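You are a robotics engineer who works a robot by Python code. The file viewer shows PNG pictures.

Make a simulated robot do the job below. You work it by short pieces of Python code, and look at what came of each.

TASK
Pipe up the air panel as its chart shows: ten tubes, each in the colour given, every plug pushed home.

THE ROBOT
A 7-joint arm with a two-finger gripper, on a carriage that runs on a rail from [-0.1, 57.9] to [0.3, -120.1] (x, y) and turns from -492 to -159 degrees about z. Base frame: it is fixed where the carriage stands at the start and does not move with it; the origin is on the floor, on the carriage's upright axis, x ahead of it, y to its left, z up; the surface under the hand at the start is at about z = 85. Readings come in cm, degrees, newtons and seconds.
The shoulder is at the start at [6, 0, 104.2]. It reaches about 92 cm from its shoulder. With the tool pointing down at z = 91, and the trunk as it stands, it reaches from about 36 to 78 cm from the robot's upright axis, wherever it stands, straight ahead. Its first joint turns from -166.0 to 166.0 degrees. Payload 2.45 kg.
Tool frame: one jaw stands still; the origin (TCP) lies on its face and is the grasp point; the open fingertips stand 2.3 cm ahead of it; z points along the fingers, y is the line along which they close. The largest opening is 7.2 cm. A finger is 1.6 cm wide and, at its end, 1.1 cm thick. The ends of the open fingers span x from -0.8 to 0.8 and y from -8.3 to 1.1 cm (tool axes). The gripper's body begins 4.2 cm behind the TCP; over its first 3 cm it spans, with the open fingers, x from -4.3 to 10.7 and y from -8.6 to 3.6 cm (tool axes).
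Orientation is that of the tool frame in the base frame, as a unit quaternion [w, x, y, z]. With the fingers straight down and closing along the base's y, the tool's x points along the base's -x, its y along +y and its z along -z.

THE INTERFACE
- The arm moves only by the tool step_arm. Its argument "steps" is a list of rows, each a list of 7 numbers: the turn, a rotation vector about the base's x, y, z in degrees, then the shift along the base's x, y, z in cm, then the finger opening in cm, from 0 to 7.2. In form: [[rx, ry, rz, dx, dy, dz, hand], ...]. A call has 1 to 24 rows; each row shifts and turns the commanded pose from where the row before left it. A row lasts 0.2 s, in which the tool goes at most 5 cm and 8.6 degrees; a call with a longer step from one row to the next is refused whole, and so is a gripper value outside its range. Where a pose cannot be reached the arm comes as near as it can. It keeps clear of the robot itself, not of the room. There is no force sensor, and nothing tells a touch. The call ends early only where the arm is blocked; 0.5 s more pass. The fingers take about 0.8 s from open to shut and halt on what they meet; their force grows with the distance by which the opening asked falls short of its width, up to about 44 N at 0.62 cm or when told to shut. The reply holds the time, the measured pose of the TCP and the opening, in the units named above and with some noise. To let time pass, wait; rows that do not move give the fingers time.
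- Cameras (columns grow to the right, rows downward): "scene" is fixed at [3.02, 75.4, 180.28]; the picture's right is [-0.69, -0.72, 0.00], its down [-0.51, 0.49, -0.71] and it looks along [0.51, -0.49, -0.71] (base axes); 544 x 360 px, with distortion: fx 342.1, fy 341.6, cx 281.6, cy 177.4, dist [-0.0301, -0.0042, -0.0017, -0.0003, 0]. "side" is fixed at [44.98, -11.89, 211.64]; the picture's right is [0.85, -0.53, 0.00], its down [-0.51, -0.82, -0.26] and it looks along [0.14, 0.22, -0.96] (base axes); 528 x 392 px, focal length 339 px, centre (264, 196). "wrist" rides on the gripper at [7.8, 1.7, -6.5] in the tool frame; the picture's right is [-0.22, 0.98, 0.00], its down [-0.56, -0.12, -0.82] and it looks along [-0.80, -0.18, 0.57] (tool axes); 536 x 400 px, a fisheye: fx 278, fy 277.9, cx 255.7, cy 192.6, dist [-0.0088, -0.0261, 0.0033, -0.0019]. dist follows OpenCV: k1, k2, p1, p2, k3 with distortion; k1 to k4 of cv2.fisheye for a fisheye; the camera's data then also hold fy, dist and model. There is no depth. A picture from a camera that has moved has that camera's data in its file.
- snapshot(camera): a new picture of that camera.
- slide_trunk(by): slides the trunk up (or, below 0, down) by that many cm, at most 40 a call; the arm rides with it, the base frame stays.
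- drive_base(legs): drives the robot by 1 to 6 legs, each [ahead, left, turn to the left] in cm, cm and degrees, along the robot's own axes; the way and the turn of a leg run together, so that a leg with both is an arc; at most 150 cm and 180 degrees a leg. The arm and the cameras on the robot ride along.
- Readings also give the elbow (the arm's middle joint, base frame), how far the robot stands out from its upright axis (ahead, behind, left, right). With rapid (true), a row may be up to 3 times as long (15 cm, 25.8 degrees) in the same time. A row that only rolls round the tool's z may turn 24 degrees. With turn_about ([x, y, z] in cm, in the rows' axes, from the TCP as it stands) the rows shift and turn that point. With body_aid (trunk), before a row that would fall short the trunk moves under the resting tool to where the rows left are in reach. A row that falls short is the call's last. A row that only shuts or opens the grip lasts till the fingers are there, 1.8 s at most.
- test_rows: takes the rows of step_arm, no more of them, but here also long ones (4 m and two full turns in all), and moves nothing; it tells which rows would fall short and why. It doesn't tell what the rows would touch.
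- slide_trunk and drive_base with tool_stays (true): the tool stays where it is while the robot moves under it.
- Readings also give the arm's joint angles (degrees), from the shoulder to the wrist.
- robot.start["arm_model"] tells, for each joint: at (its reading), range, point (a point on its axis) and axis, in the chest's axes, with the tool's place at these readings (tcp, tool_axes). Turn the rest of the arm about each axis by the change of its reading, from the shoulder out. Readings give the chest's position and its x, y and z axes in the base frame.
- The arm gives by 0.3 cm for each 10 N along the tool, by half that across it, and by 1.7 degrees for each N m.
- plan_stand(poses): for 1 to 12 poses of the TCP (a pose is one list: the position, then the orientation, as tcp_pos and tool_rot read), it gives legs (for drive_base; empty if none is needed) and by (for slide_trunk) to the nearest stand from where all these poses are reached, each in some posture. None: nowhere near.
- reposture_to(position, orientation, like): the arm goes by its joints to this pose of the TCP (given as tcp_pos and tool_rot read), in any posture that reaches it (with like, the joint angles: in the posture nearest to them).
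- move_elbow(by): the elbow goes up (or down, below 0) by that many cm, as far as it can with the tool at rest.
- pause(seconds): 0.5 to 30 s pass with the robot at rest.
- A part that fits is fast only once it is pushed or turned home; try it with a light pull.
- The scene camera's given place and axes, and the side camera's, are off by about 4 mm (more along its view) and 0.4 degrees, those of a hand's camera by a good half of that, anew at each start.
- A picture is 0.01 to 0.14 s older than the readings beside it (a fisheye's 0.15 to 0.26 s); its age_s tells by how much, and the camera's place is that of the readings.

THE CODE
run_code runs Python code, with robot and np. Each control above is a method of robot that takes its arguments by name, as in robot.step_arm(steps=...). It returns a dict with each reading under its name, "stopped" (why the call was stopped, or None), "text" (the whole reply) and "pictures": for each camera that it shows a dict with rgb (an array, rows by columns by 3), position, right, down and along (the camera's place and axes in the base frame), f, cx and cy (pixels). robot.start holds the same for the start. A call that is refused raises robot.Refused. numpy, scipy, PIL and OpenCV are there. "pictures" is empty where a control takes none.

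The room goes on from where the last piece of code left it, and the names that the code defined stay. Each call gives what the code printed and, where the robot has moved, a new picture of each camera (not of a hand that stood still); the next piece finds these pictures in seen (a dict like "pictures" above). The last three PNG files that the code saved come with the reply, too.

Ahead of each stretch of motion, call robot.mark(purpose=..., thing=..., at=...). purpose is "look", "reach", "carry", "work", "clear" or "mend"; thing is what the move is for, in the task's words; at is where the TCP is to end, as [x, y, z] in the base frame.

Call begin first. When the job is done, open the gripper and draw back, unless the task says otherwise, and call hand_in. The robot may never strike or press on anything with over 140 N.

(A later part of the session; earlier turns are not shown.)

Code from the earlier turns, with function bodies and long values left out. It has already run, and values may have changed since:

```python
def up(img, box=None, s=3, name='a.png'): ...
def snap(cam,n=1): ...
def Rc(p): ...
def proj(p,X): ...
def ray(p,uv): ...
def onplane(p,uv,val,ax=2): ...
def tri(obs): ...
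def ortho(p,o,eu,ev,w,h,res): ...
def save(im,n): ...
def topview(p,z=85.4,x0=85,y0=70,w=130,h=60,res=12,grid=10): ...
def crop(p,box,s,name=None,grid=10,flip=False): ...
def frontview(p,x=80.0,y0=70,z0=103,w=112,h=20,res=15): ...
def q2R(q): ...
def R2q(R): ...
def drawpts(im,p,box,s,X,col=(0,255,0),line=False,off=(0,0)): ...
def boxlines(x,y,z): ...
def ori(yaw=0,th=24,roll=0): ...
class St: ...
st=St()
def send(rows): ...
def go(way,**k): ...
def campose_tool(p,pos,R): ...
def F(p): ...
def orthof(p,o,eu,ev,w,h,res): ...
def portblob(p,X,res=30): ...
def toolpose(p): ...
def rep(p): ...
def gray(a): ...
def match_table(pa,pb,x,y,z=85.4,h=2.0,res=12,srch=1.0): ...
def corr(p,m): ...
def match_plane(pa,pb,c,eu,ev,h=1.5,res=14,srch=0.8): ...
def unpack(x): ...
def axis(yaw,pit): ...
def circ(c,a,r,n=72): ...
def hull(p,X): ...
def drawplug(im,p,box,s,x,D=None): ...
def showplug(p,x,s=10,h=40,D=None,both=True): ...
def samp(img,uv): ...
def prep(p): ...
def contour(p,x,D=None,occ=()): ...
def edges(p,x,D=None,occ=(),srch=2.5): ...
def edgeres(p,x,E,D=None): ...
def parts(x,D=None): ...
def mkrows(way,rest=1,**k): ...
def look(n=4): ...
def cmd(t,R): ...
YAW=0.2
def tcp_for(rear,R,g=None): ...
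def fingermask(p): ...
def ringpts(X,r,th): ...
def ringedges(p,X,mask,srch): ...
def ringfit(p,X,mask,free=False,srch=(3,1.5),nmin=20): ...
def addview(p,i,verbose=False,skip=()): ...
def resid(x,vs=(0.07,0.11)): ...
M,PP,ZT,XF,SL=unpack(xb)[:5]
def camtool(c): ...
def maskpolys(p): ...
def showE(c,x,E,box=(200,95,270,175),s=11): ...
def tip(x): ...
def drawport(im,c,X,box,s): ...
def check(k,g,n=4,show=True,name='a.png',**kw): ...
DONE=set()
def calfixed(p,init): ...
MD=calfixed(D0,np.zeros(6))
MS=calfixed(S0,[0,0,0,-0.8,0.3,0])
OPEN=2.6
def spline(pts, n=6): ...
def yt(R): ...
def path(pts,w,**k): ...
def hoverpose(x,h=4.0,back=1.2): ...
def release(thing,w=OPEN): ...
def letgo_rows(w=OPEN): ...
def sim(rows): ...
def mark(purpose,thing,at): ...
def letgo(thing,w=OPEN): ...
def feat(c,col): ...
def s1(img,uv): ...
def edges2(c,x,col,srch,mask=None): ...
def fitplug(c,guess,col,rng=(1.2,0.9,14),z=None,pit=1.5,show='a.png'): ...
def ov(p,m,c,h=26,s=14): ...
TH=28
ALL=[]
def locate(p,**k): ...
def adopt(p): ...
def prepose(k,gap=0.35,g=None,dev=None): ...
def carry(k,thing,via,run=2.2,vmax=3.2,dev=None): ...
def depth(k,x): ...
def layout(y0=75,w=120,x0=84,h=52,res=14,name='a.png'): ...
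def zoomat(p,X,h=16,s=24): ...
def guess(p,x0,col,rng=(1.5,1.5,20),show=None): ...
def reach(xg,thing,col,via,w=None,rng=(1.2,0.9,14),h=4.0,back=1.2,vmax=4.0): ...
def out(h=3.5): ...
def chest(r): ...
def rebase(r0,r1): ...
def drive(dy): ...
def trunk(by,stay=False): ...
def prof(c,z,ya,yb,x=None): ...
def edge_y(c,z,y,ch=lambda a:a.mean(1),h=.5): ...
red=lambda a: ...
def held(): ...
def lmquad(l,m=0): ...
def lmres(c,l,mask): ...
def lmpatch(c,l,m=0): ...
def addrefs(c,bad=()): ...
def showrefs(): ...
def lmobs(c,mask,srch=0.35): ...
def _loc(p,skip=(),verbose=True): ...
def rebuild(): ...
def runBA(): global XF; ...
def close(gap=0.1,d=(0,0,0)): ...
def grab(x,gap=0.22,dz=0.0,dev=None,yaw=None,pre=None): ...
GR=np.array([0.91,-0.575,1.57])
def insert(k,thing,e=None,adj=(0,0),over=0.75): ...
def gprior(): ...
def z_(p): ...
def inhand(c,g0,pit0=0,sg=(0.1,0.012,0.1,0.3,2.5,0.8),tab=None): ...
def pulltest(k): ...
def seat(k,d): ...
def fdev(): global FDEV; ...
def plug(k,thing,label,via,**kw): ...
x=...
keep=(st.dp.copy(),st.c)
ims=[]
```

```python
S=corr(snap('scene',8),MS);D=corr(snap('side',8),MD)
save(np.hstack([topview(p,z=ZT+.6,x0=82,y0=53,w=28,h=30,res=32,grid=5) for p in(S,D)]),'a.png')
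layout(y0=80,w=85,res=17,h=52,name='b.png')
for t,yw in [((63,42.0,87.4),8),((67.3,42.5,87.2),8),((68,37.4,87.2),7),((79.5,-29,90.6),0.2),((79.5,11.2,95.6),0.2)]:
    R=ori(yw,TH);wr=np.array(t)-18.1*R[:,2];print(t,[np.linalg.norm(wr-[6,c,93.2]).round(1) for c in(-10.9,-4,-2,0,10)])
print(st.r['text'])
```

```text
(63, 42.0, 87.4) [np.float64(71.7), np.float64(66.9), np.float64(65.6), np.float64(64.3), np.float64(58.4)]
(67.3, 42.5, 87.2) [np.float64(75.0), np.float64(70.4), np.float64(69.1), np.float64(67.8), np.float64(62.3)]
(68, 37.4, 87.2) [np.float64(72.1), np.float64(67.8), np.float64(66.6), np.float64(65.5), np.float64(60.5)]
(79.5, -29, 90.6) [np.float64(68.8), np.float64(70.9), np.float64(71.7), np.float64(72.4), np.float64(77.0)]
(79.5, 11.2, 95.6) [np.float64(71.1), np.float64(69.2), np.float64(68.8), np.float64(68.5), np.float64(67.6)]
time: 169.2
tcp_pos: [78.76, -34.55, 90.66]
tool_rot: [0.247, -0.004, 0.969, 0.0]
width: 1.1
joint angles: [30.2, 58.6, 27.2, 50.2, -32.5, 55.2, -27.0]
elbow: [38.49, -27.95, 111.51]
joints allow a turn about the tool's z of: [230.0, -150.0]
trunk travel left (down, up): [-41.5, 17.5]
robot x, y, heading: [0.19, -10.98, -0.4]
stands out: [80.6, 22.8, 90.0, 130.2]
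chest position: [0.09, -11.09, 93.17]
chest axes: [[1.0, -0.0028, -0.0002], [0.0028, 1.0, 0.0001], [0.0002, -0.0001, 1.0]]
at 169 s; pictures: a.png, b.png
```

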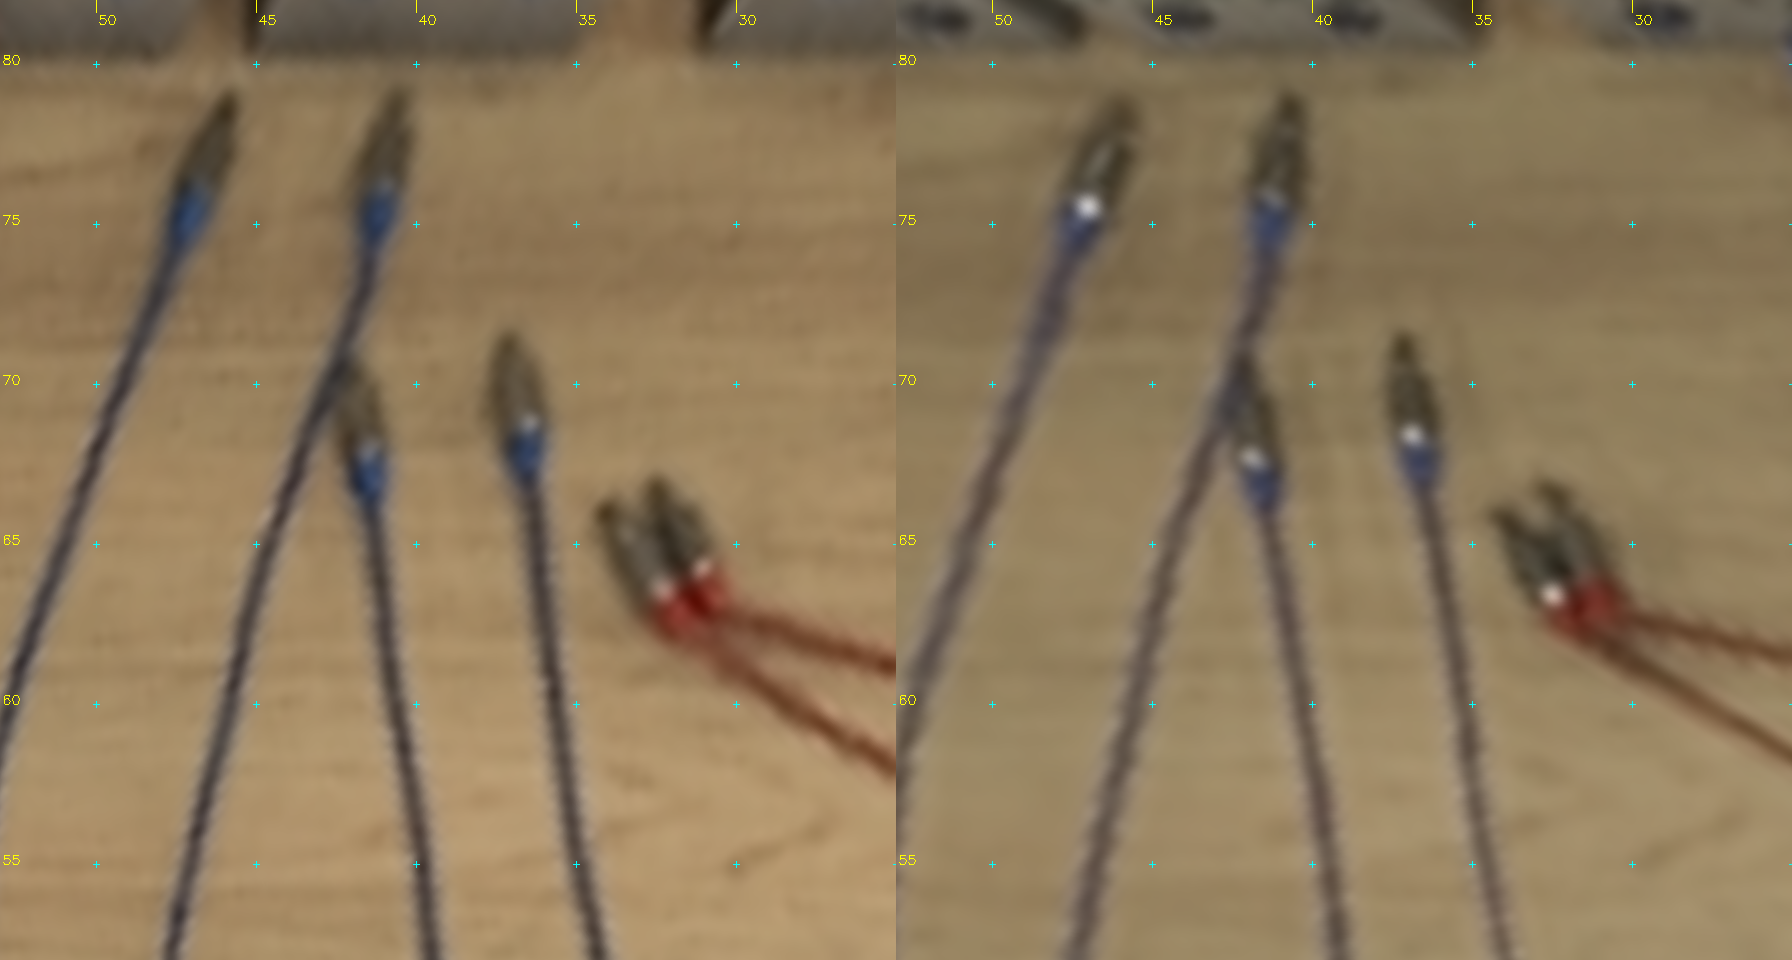

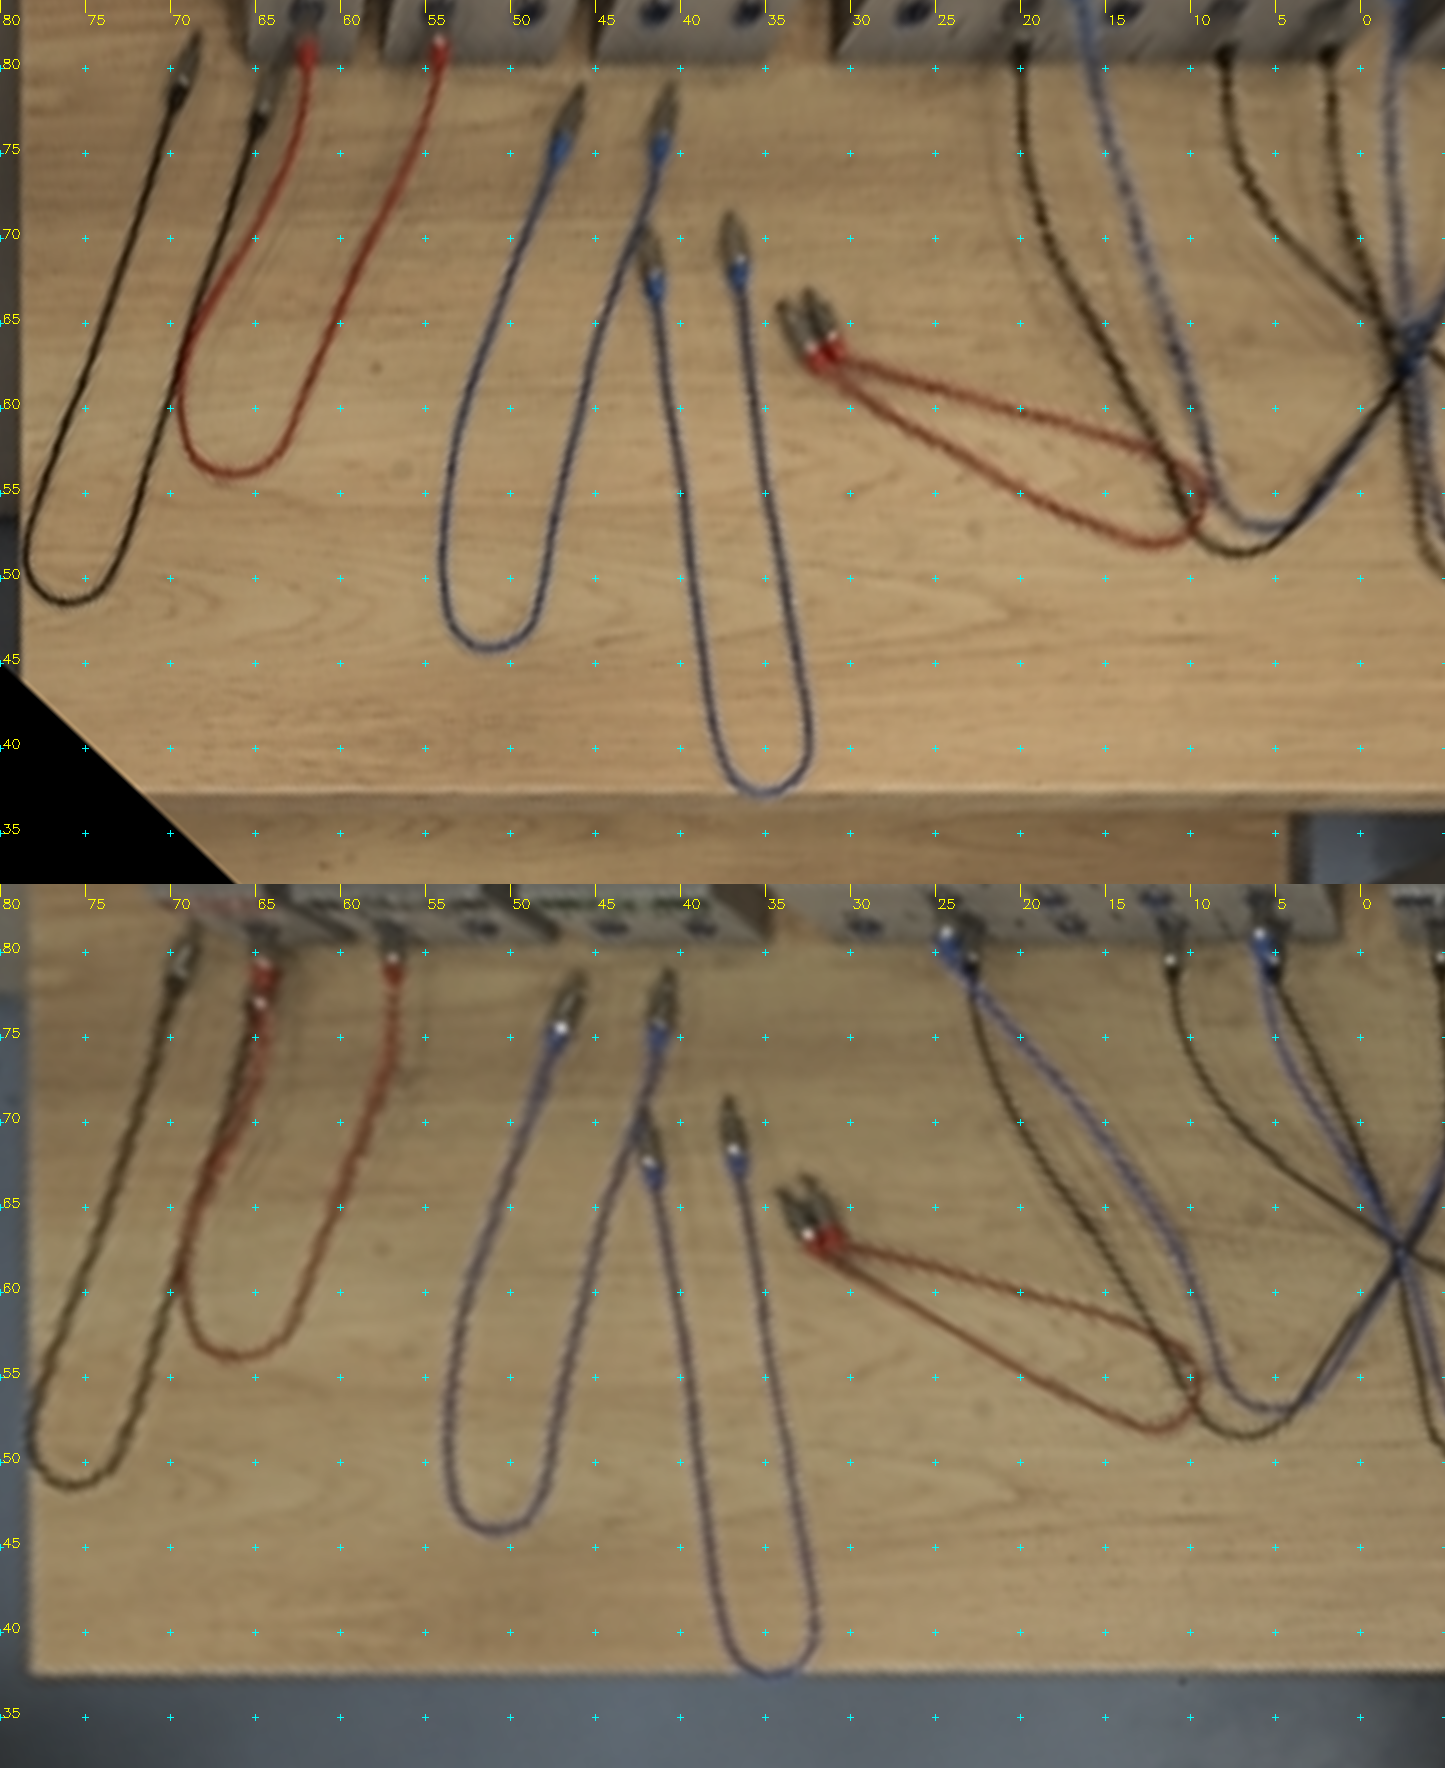

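```python
letgo('black tube, plug in BLAST PROBE')
xg=(68.2,36.8,7); hp=hoverpose(xg); print(hp)
mark('reach','blue tube, plug for VALVE 3A',hp+[1.2,0,-4])
send(path([out(4),(np.array([72,-30,99]),YAW,TH)],OPEN,vmax=4,rest=0))
r=drive(7.0); print(r['text'])
x=reach(xg,'blue tube, plug for VALVE 3A','blue',[(np.array([68,-5,100]),2,TH),(np.array([66.5,22,99.5]),5,TH),(hp+[-0.3,-2.5,4.5],7,TH)],rng=(1.2,1.2,14),vmax=4.4)
```

```text
t 170.3 tcp [78.9, -34.43, 90.81] err [ 0.04 -0.13  0.22] [-0.14 -0.6   0.36] w 2.69 q [29.9, 59.0, 27.2, 49.4, -32.5, 55.8, -27.4] 
[66.96822587 37.86032825 90.9953228 ]
t 171.8 tcp [71.89, -30.03, 99.1] err [-0.11 -0.03  0.1 ] [-0.11 -0.71  0.24] w 2.65 q [34.5, 41.8, 30.5, 71.0, -31.0, 51.2, -20.1] 
robot [-0.02, -3.98, -0.1] chest [0.05, -3.96, 93.22] tcp [71.85, -23.01, 99.1] err [-0.13 -0.14  0.08] None t 173.0
time: 173.0
tcp_pos: [71.85, -23.01, 99.1]
tool_rot: [0.248, -0.004, 0.969, 0.0]
width: 2.65
joint angles: [34.6, 41.8, 30.5, 71.0, -31.0, 51.2, -20.2]
elbow: [31.4, -19.44, 121.19]
trunk travel left (down, up): [-41.6, 17.4]
robot x, y, heading: [-0.02, -3.98, -0.1]
stands out: [73.8, 22.8, 82.9, 137.2]
chest position: [0.05, -3.96, 93.22]
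chest axes: [[1.0, -0.003, 0.0], [0.003, 1.0, 0.0], [0.0, 0.0, 1.0]]
t 176.9 tcp [66.75, 37.69, 91.09] err [-0.22 -0.17  0.09] [-0.   -0.77  0.31] w 2.65 q [-31.5, 52.7, 14.8, 59.4, -50.9, 56.4, 35.1] 
tool [66.66 37.55 90.94] dev [-0.31 -0.31 -0.05] [ 0.03 -0.69  0.21]
ports 5 labels 13 rms 0.09 max 0.29 corr [ 0.06  0.06 -0.01 -0.04 -0.02 -0.06] dev [-0.28 -0.23  0.03] [-0.04 -0.72  0.19]
plug [68.14 36.73 85.59  8.78 -0.43] score 16.3 n 150 rms 0.38
at 177 s; pictures: scene, wrist, side, a.png
```

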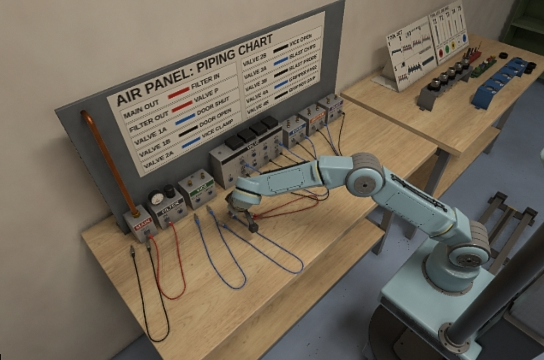

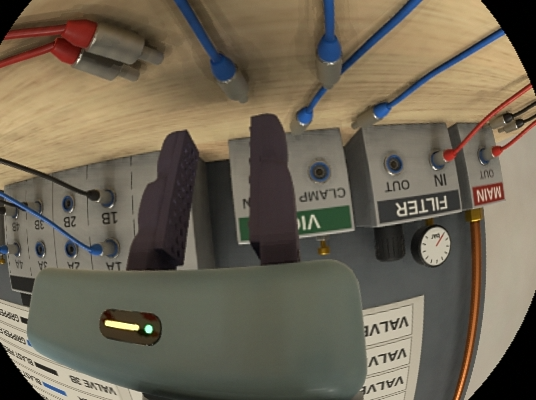

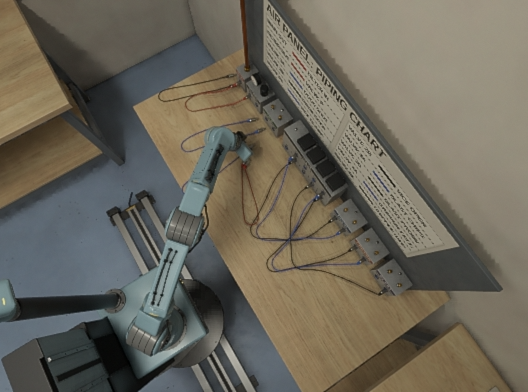

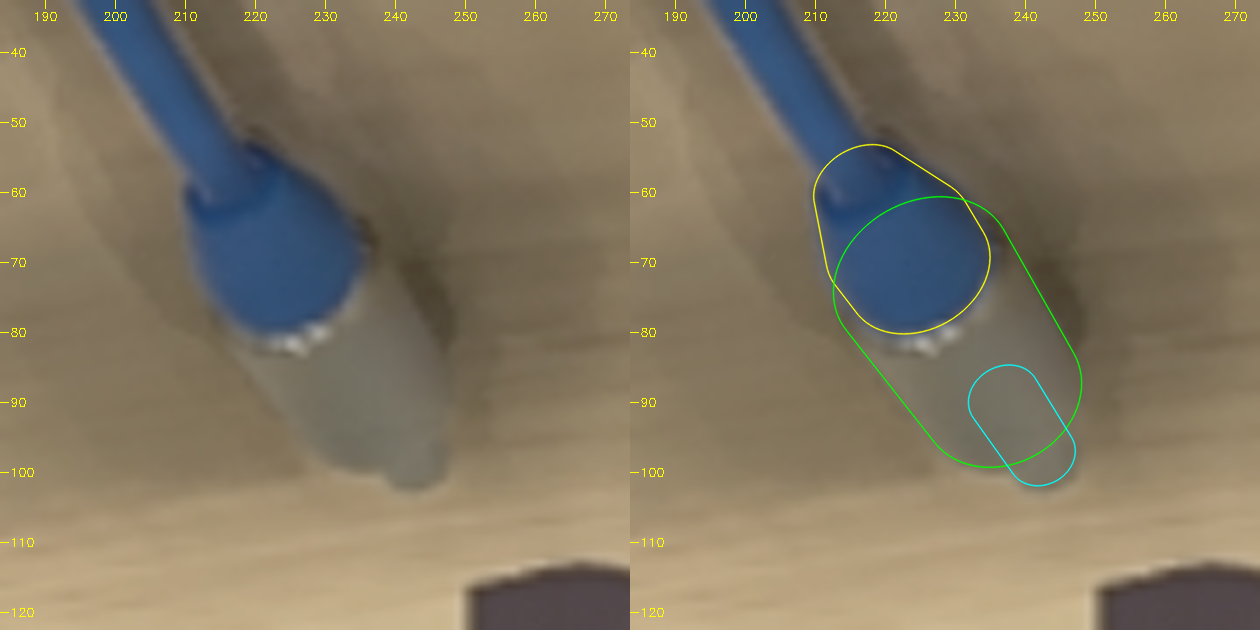

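```python
if grab(x,dev=np.array([-0.2,-0.28,0.22])):
    FDEV=np.array([-0.12,-0.28,0.12])
    plug('3A','blue tube','VALVE 3A',[(st.p+[0,0,6],x[3],TH),(np.array([70,33,100]),6,TH),(np.array([72,19,100]),2,TH),(np.array([72.8,11.6,97.5]),YAW,TH)],vmax=3.2)
```

```text
t 178.7 tcp [68.16, 37.6, 87.35] err [-0.13 -0.18  0.15] [ 0.21 -0.89  0.12] w 1.16 q [-30.7, 56.5, 14.8, 58.0, -50.6, 52.7, 34.8] 
tool [68.13 37.57 87.41] dev [-0.16 -0.21  0.21] [ 0.09 -0.83  0.01]
ports 4 labels 11 rms 0.09 max 0.26 corr [ 0.04 -0.02 -0.04 -0.    0.   -0.01] dev [-0.17 -0.13  0.21] [ 0.09 -0.84  0.01]
grip [ 0.92 -0.59  1.49  0.41  1.1   0.24] plug [68.12 37.05 85.66  9.2   1.94]
t 182.5 tcp [76.93, 11.1, 95.63] err [-0.05 -0.19  0.05] [-0.14 -0.71  0.36] w 1.16 q [-5.2, 47.4, 18.0, 62.7, -42.2, 53.2, 14.9] 
tool [76.88 11.16 95.61] dev [-0.1  -0.13  0.03] [-0.15 -0.59  0.31]
ports 3 labels 12 rms 0.13 max 0.57 corr [-0.08 -0.07 -0.08  0.03 -0.01  0.02] dev [-0.17 -0.15 -0.04] [-0.12 -0.57  0.3 ]
grip [ 0.9  -0.58  1.49  0.35  1.34  0.29] plug [76.74 10.55 93.81  0.86  1.9 ] tip-port [-0.35  0.15 -0.07]
t 183.5 tcp [78.03, 11.03, 95.75] err [-0.25 -0.11  0.1 ] [-0.08 -0.38  0.13] w 1.16 q [-5.4, 49.6, 18.0, 58.1, -42.3, 56.2, 12.3] 
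tool [78.04 11.08 95.64] dev [-0.23 -0.06 -0.01] [-0.09 -0.39  0.2 ]
ports 3 labels 12 rms 0.14 max 0.61 corr [-0.15 -0.01 -0.13 -0.01 -0.06 -0.05] dev [-0.36 -0.17 -0.01] [-0.15 -0.38  0.14]
grip [ 0.91 -0.57  1.47  0.34  1.76  0.28] plug [77.81 10.39 93.92  0.68  2.14] tip-port [ 0.72 -0.02  0.06]
t 184.3 tcp [78.77, 11.01, 95.63] err [-0.78 -0.13 -0.02] [-0.11  0.34 -0.23] w 1.16 q [-5.9, 51.5, 17.8, 53.9, -42.4, 59.6, 9.9] 
tool [78.47 10.94 95.65] dev [-1.08 -0.2  -0.  ] [-0.12  0.51 -0.19]
ports 2 labels 13 rms 0.14 max 0.62 corr [ 0.06  0.04  0.17 -0.02  0.08 -0.02] dev [-0.86 -0.15  0.03] [-0.13  0.48 -0.11]
grip [ 0.93 -0.58  1.47  0.2   1.98  0.4 ] plug [78.55 10.41 93.95  0.3   1.49] tip-port [ 1.46 -0.02  0.05]
t 185.1 tcp [78.61, 11.0, 95.7] err [ 0.15 -0.14  0.05] [-0.19 -1.07  0.58] w 1.12 q [-5.5, 50.1, 17.8, 57.2, -42.2, 55.7, 12.0] 
tool [78.59 11.01 95.62] dev [ 0.13 -0.13 -0.04] [-0.25 -1.01  0.57]
ports 2 labels 12 rms 0.18 max 0.67 corr [-0.01  0.01  0.01  0.03 -0.27  0.09] dev [ 0.16 -0.17 -0.03] [-0.18 -0.96  0.3 ]
grip [ 0.93 -0.57  1.46  0.25  2.01  0.25] plug [78.52 10.39 93.9   0.75  2.97] tip-port [ 1.42 -0.01  0.08]
HOLDS [-0.02 -0.02 -0.06]
at 185 s; pictures: scene, wrist, side, a.png
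```

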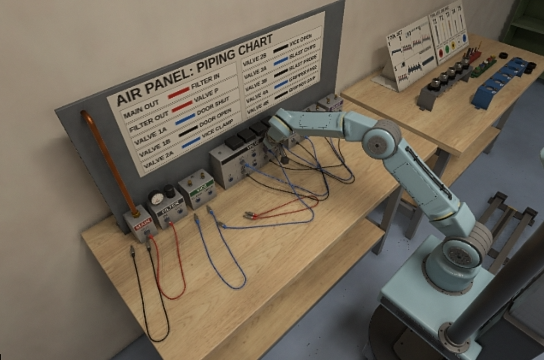

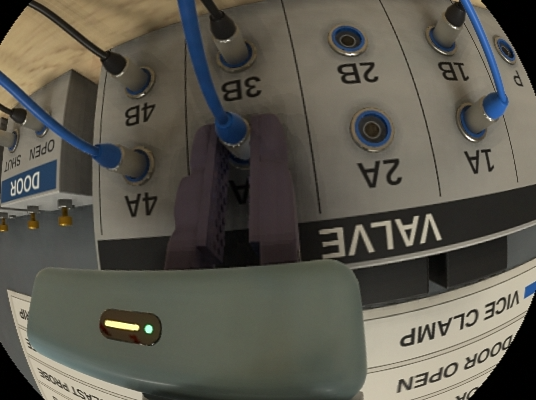

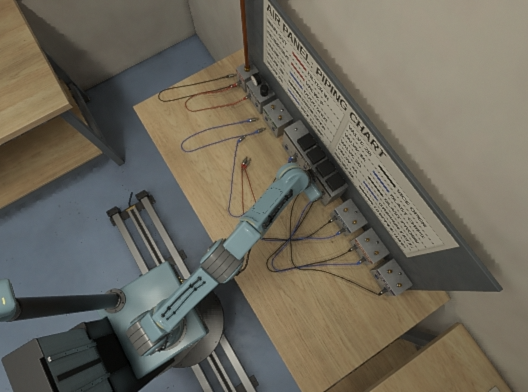

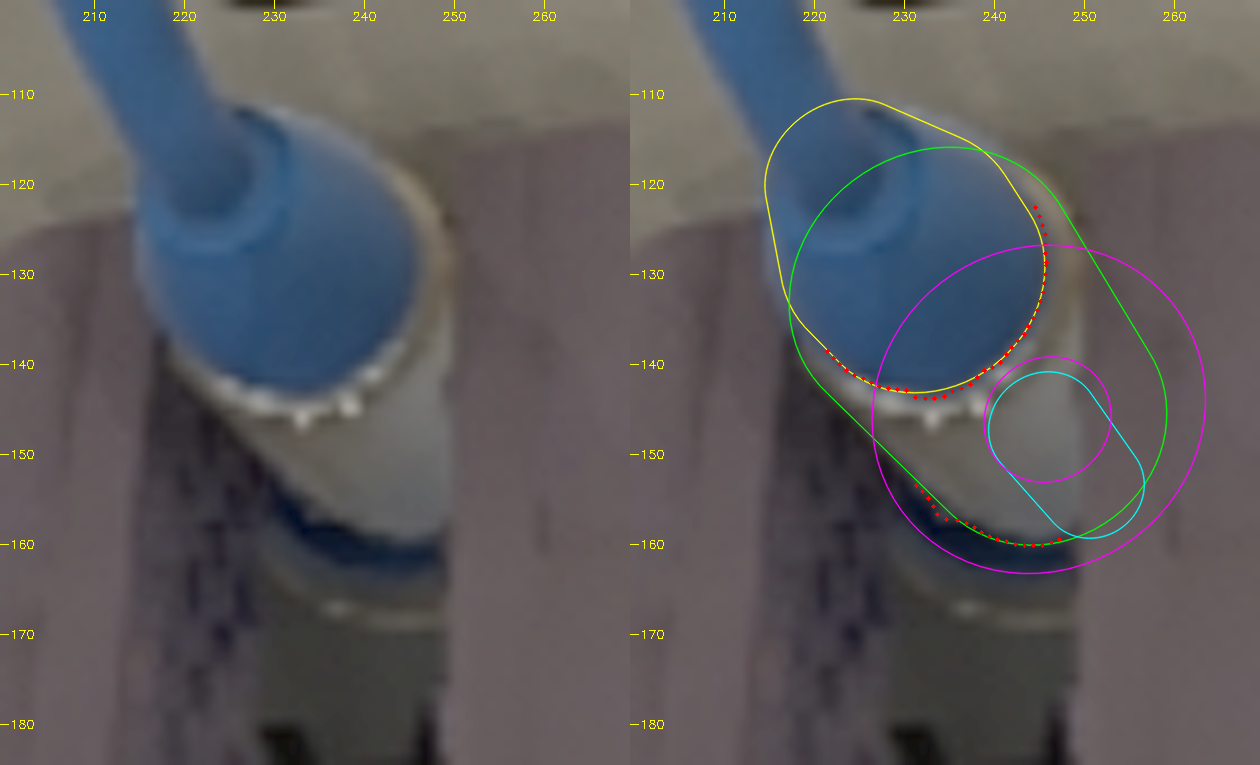

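```python
S=corr(snap('scene',8),MS);D=corr(snap('side',8),MD)
save(np.hstack([topview(p,z=ZT+.6,x0=82,y0=53,w=28,h=30,res=32,grid=5) for p in(S,D)]),'a.png')
layout(y0=60,w=75,res=19,h=45,name='b.png')
```

```text
at 185 s; pictures: a.png, b.png
```

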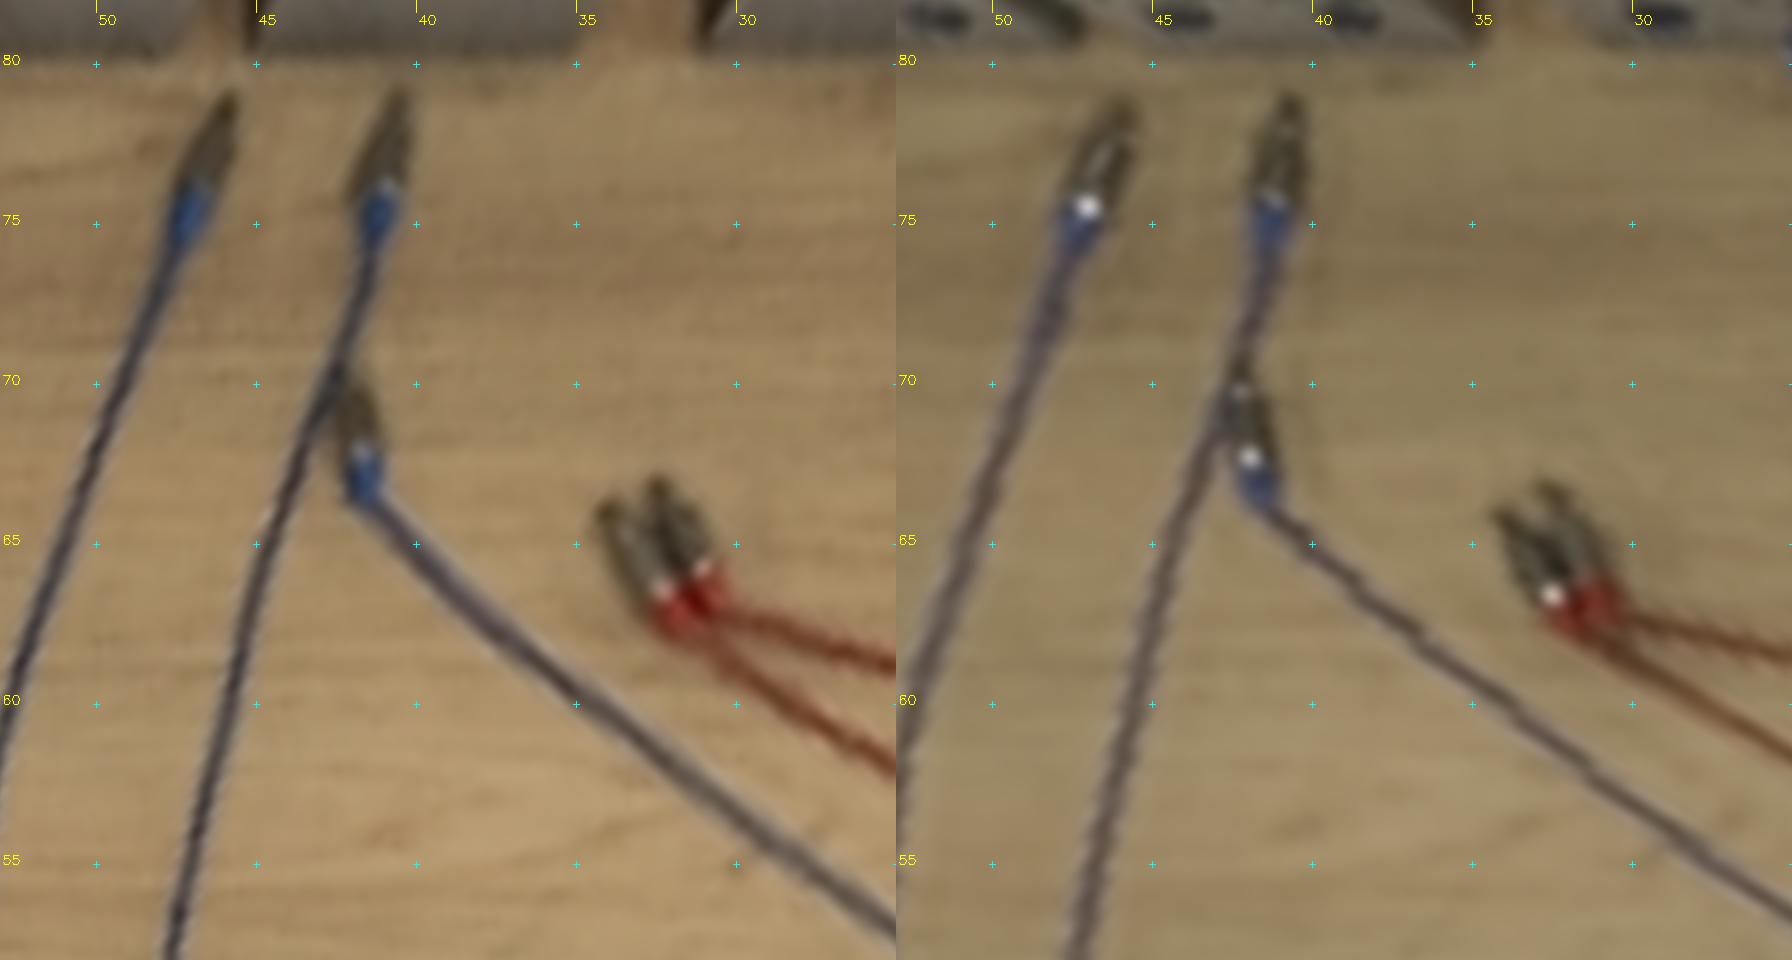

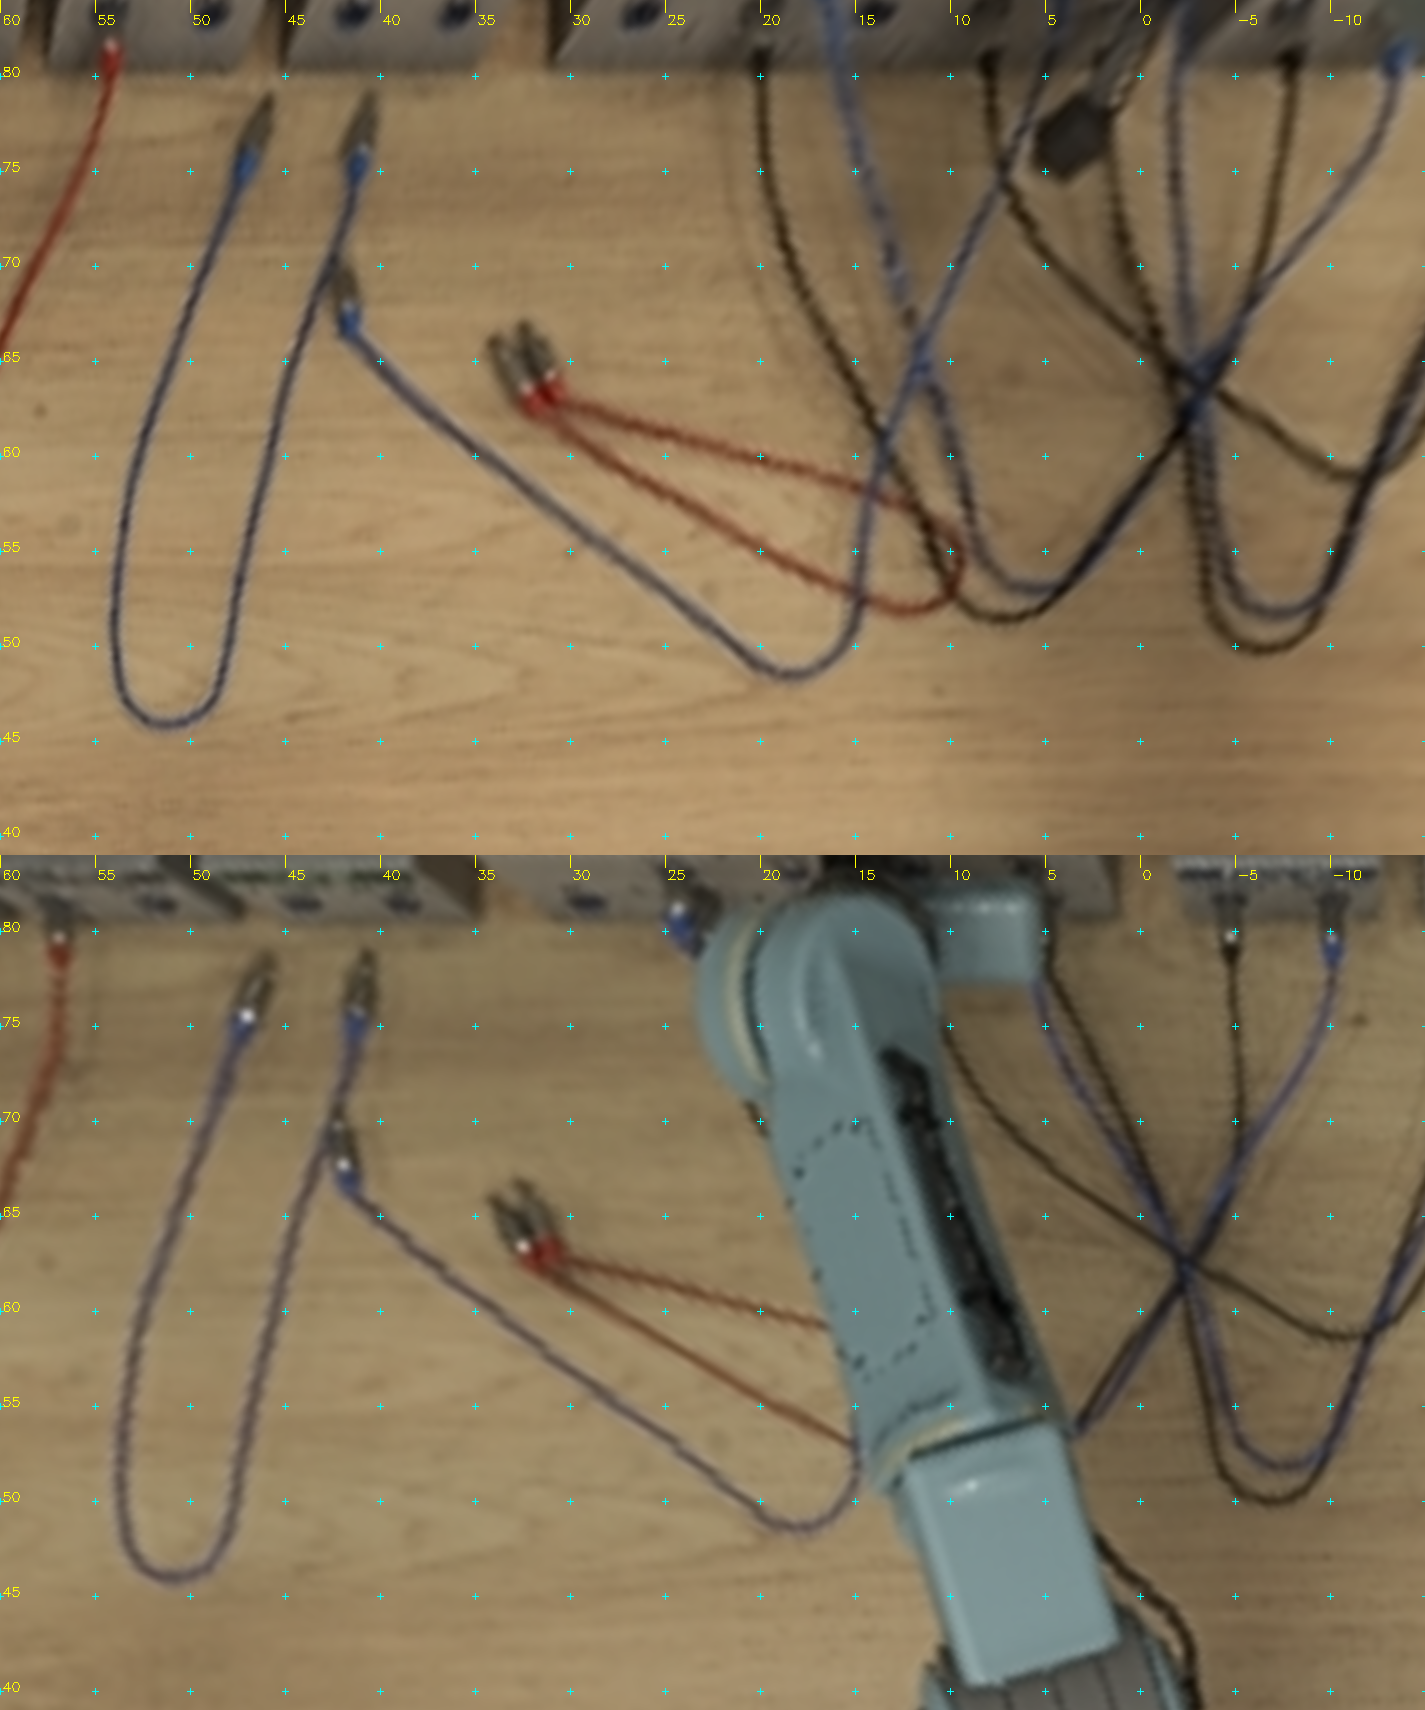

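```python
letgo('blue tube, plug in VALVE 3A'); xg=(67.6,41.8,8); hp=hoverpose(xg,3.6,3.4); print(hp)
x=reach(xg,'blue tube, plug for BLAST CHIPS','blue',[out(4.5),(np.array([71,18,101]),2,TH),(np.array([65.5,35,98]),6,TH),(hp+[-0.3,-0.8,3],8,TH)],rng=(1.2,1.0,12),h=3.6,back=3.4,vmax=4.2)
c=st.c; im=topview(c,z=ZT+.3,x0=76,y0=50,w=16,h=16,res=55,grid=1); save(im,'c.png')
layout(y0=5,w=48,res=25,h=32,name='b.png')
```

```text
t 186.3 tcp [78.53, 11.13, 95.51] err [-0.18 -0.01 -0.14] [-0.22 -0.82  0.22] w 2.66 q [-5.8, 50.4, 17.7, 56.6, -42.2, 56.4, 11.8] 
[64.17707774 42.53253877 90.5953228 ]
t 189.3 tcp [64.01, 42.54, 90.56] err [-0.17  0.01 -0.04] [-0.07 -0.55  0.01] w 2.66 q [-36.5, 54.9, 14.8, 55.5, -52.9, 60.0, 37.0] 
tool [64.   42.52 90.56] dev [-0.18 -0.01 -0.03] [-0.17 -0.51 -0.01]
ports 4 labels 13 rms 0.08 max 0.31 corr [-0.01  0.04 -0.09 -0.02 -0.05 -0.01] dev [-0.24  0.    0.03] [-0.19 -0.52 -0.06]
plug [67.67 41.78 85.44 13.23  3.67] score 13.1 n 102 rms 0.41
at 189 s; pictures: scene, wrist, side, a.png, c.png, b.png
```

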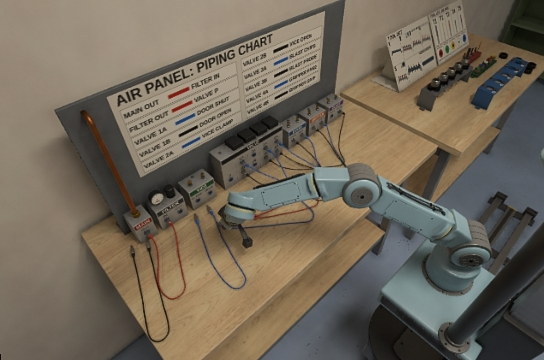

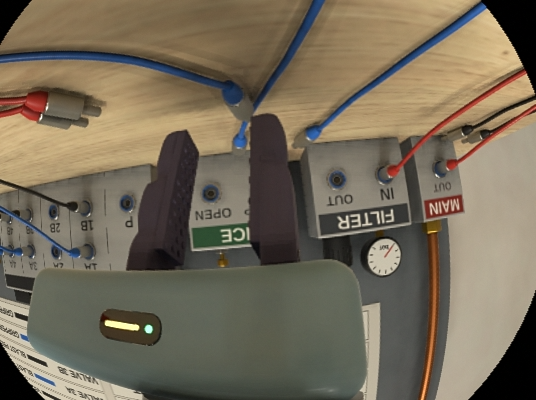

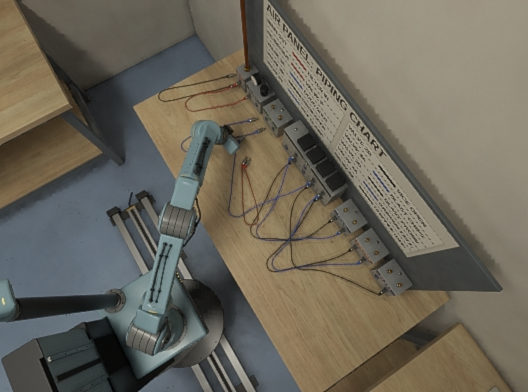

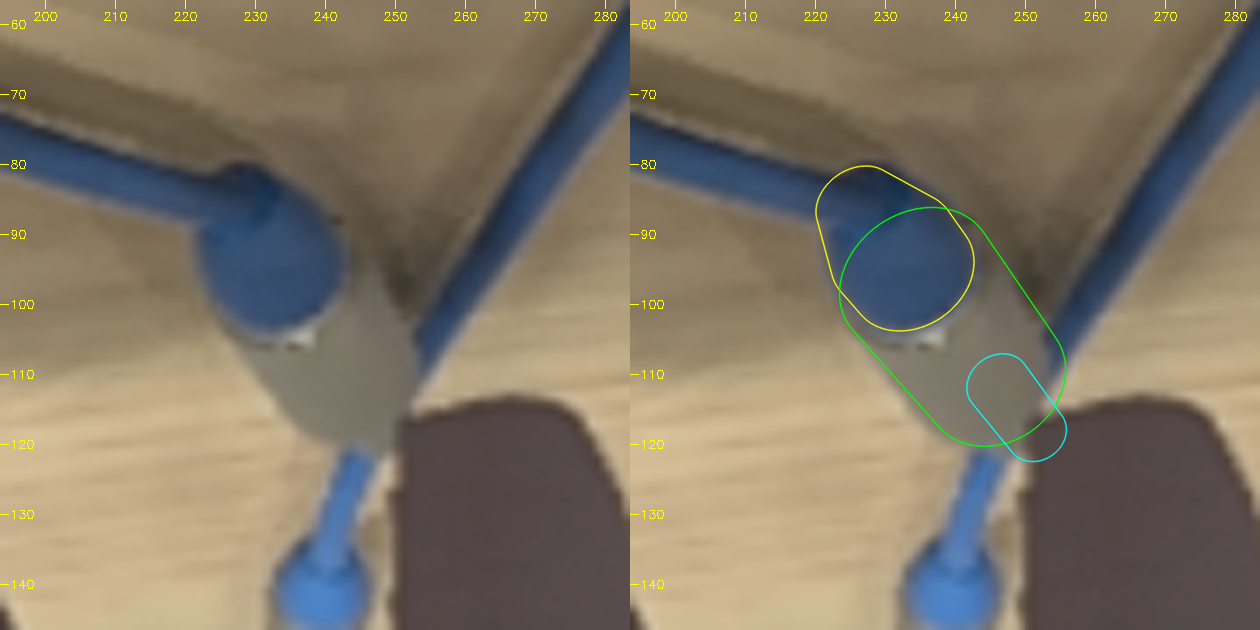

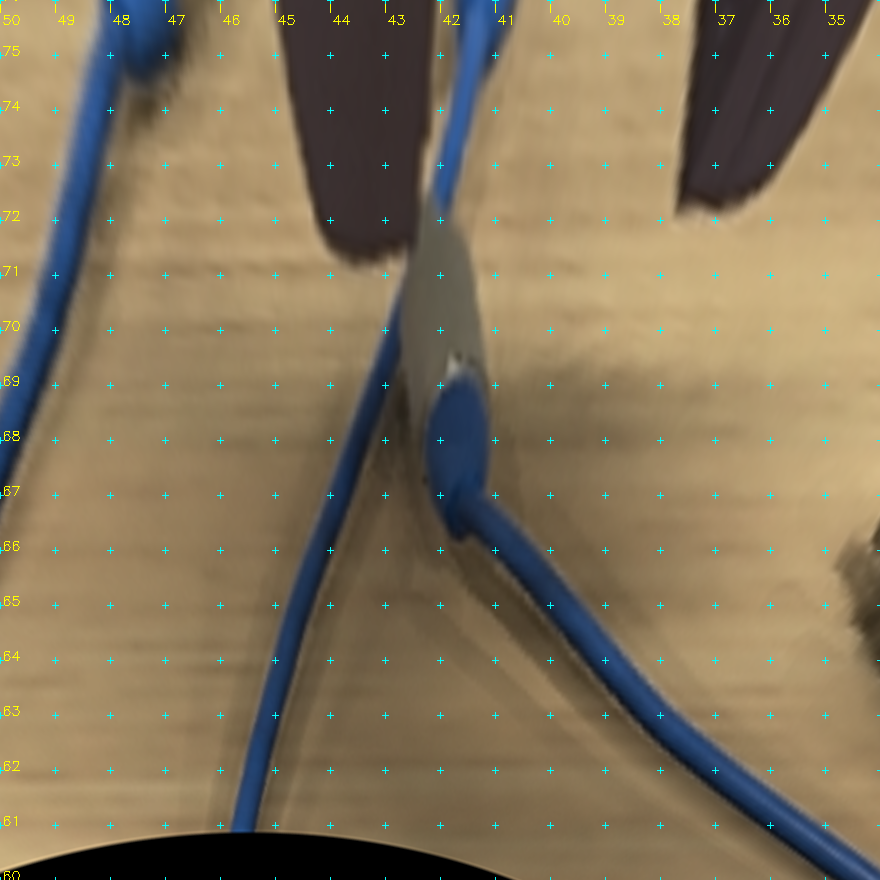

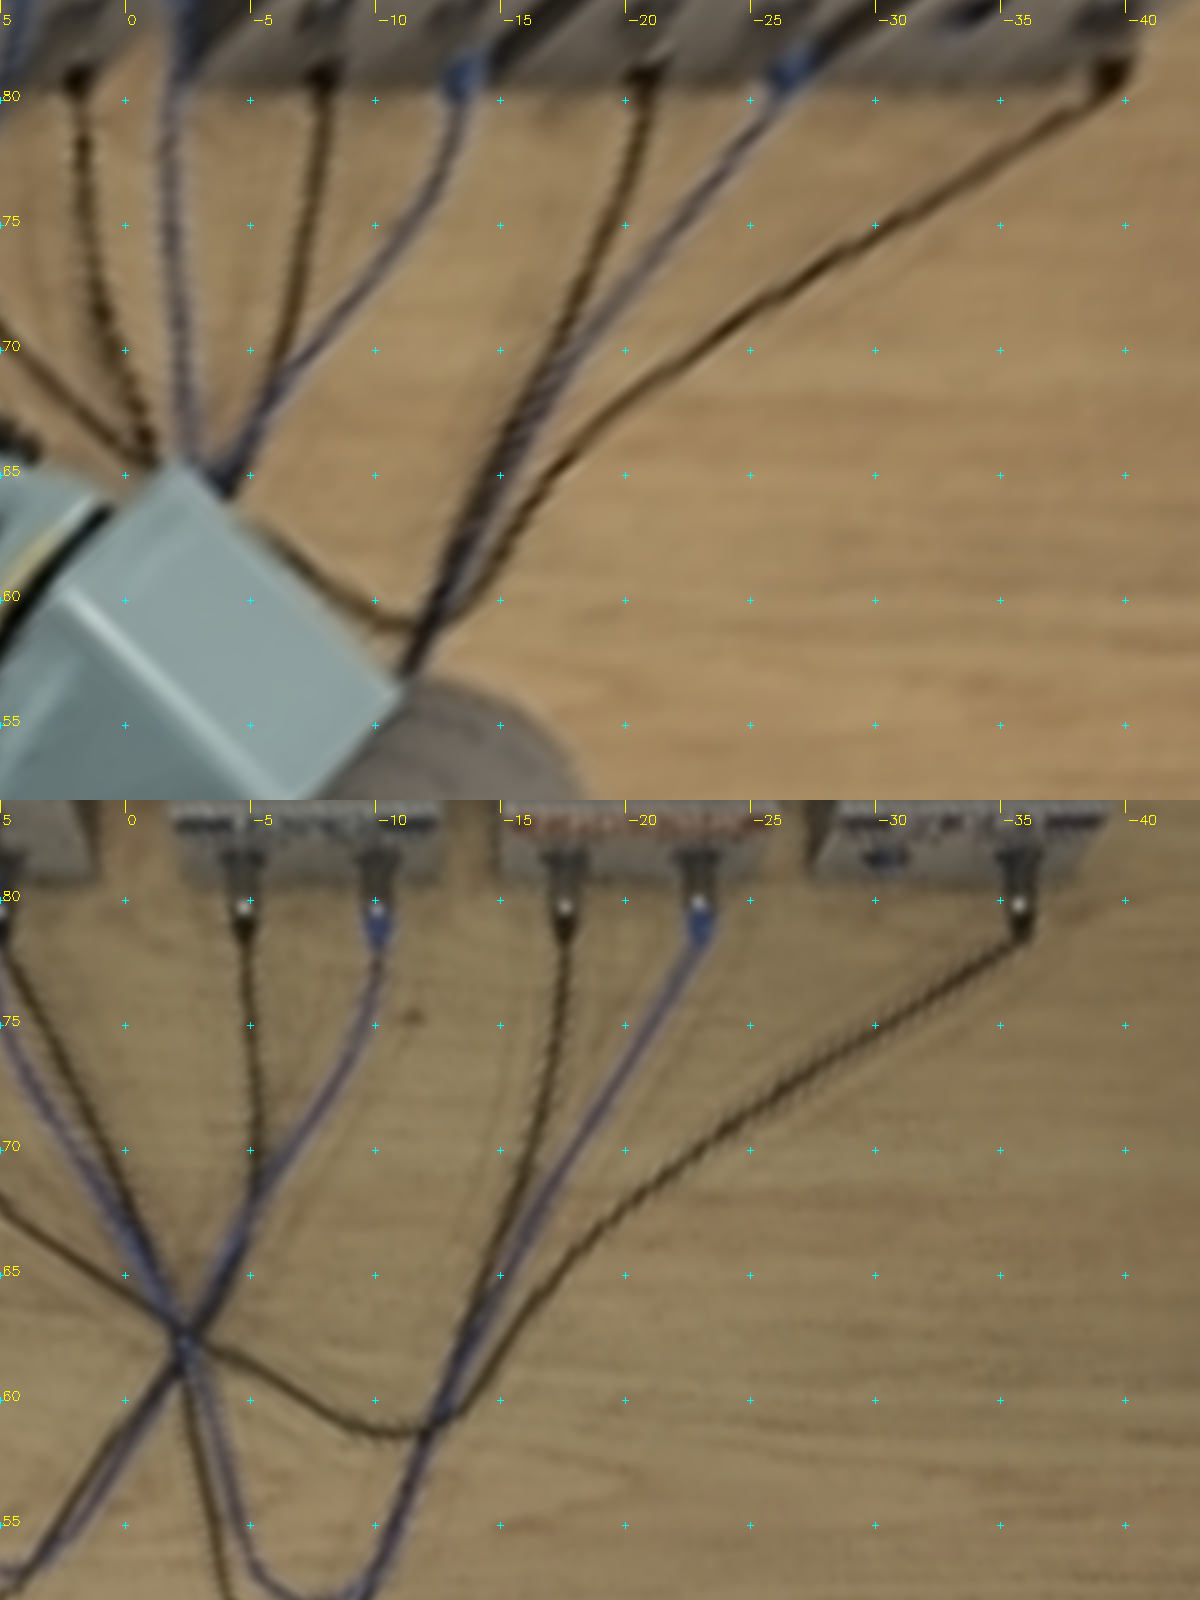

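```python
def wedge(x,back,gap=0.15,dz=0.1,dev=None,w=None,side=0.0):
    yaw=x[3];R=ori(yaw,TH);dev=st.dp if dev is None else dev;w=w or st.w
    t=np.array([x[0],x[1],ZT+.65+dz])-R@(GR+[0,-gap-0.08,0])-dev;a=axis(yaw,0);s=t-back*a+R@[0,side,0]
    rows=path([(s+[-0.2,0,1.2],yaw,TH),(s,yaw,TH)],w,vmax=2.0,rest=0);d=t-s
    rows+=[[0,0,0,*map(float,d*f),w] for f in(0.2,0.3,0.3,0.2)]
    return rows
x=np.array([67.55,41.75,85.6,8.0,0]);save(showplug(st.c,x,s=7,h=45),'c.png')
rows=wedge(x,2.7,dev=np.array([-0.17,-0.03,0.17]));print(np.round(rows,2))
send(rows+[[0,0,0,0,0,0,st.w]]);p=look(4);c=locate(p,skip=DONE);save(np.hstack([crop(c,(150,50,330,200),5)]),'a.png')
```

```text
[[ 0.   -0.   -0.    0.16 -0.08 -0.51  2.6 ]
 [ 0.   -0.   -0.    0.34 -0.17 -1.15  2.6 ]
 [-0.    0.    0.    0.26 -0.07 -1.17  2.6 ]
 [ 0.    0.    0.    0.07  0.   -0.42  2.6 ]
 [ 0.    0.    0.    0.53  0.08  0.    2.6 ]
 [ 0.    0.    0.    0.8   0.11  0.    2.6 ]
 [ 0.    0.    0.    0.8   0.11  0.    2.6 ]
 [ 0.    0.    0.    0.53  0.08  0.    2.6 ]]
t 191.2 tcp [67.58, 42.36, 87.34] err [-0.09 -0.23 -0.01] [-0.08 -0.44  0.01] w 2.66 q [-35.6, 62.2, 14.7, 45.6, -52.1, 61.6, 31.9] 
tool [67.47 42.33 87.44] dev [-0.2  -0.25  0.1 ] [-0.19 -0.34 -0.12]
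ports 4 labels 10 rms 0.08 max 0.22 corr [-0.01 -0.02 -0.03  0.01  0.05 -0.02] dev [-0.2  -0.23  0.09] [-0.2  -0.34 -0.06]
at 191 s; pictures: scene, wrist, side, c.png, a.png
```

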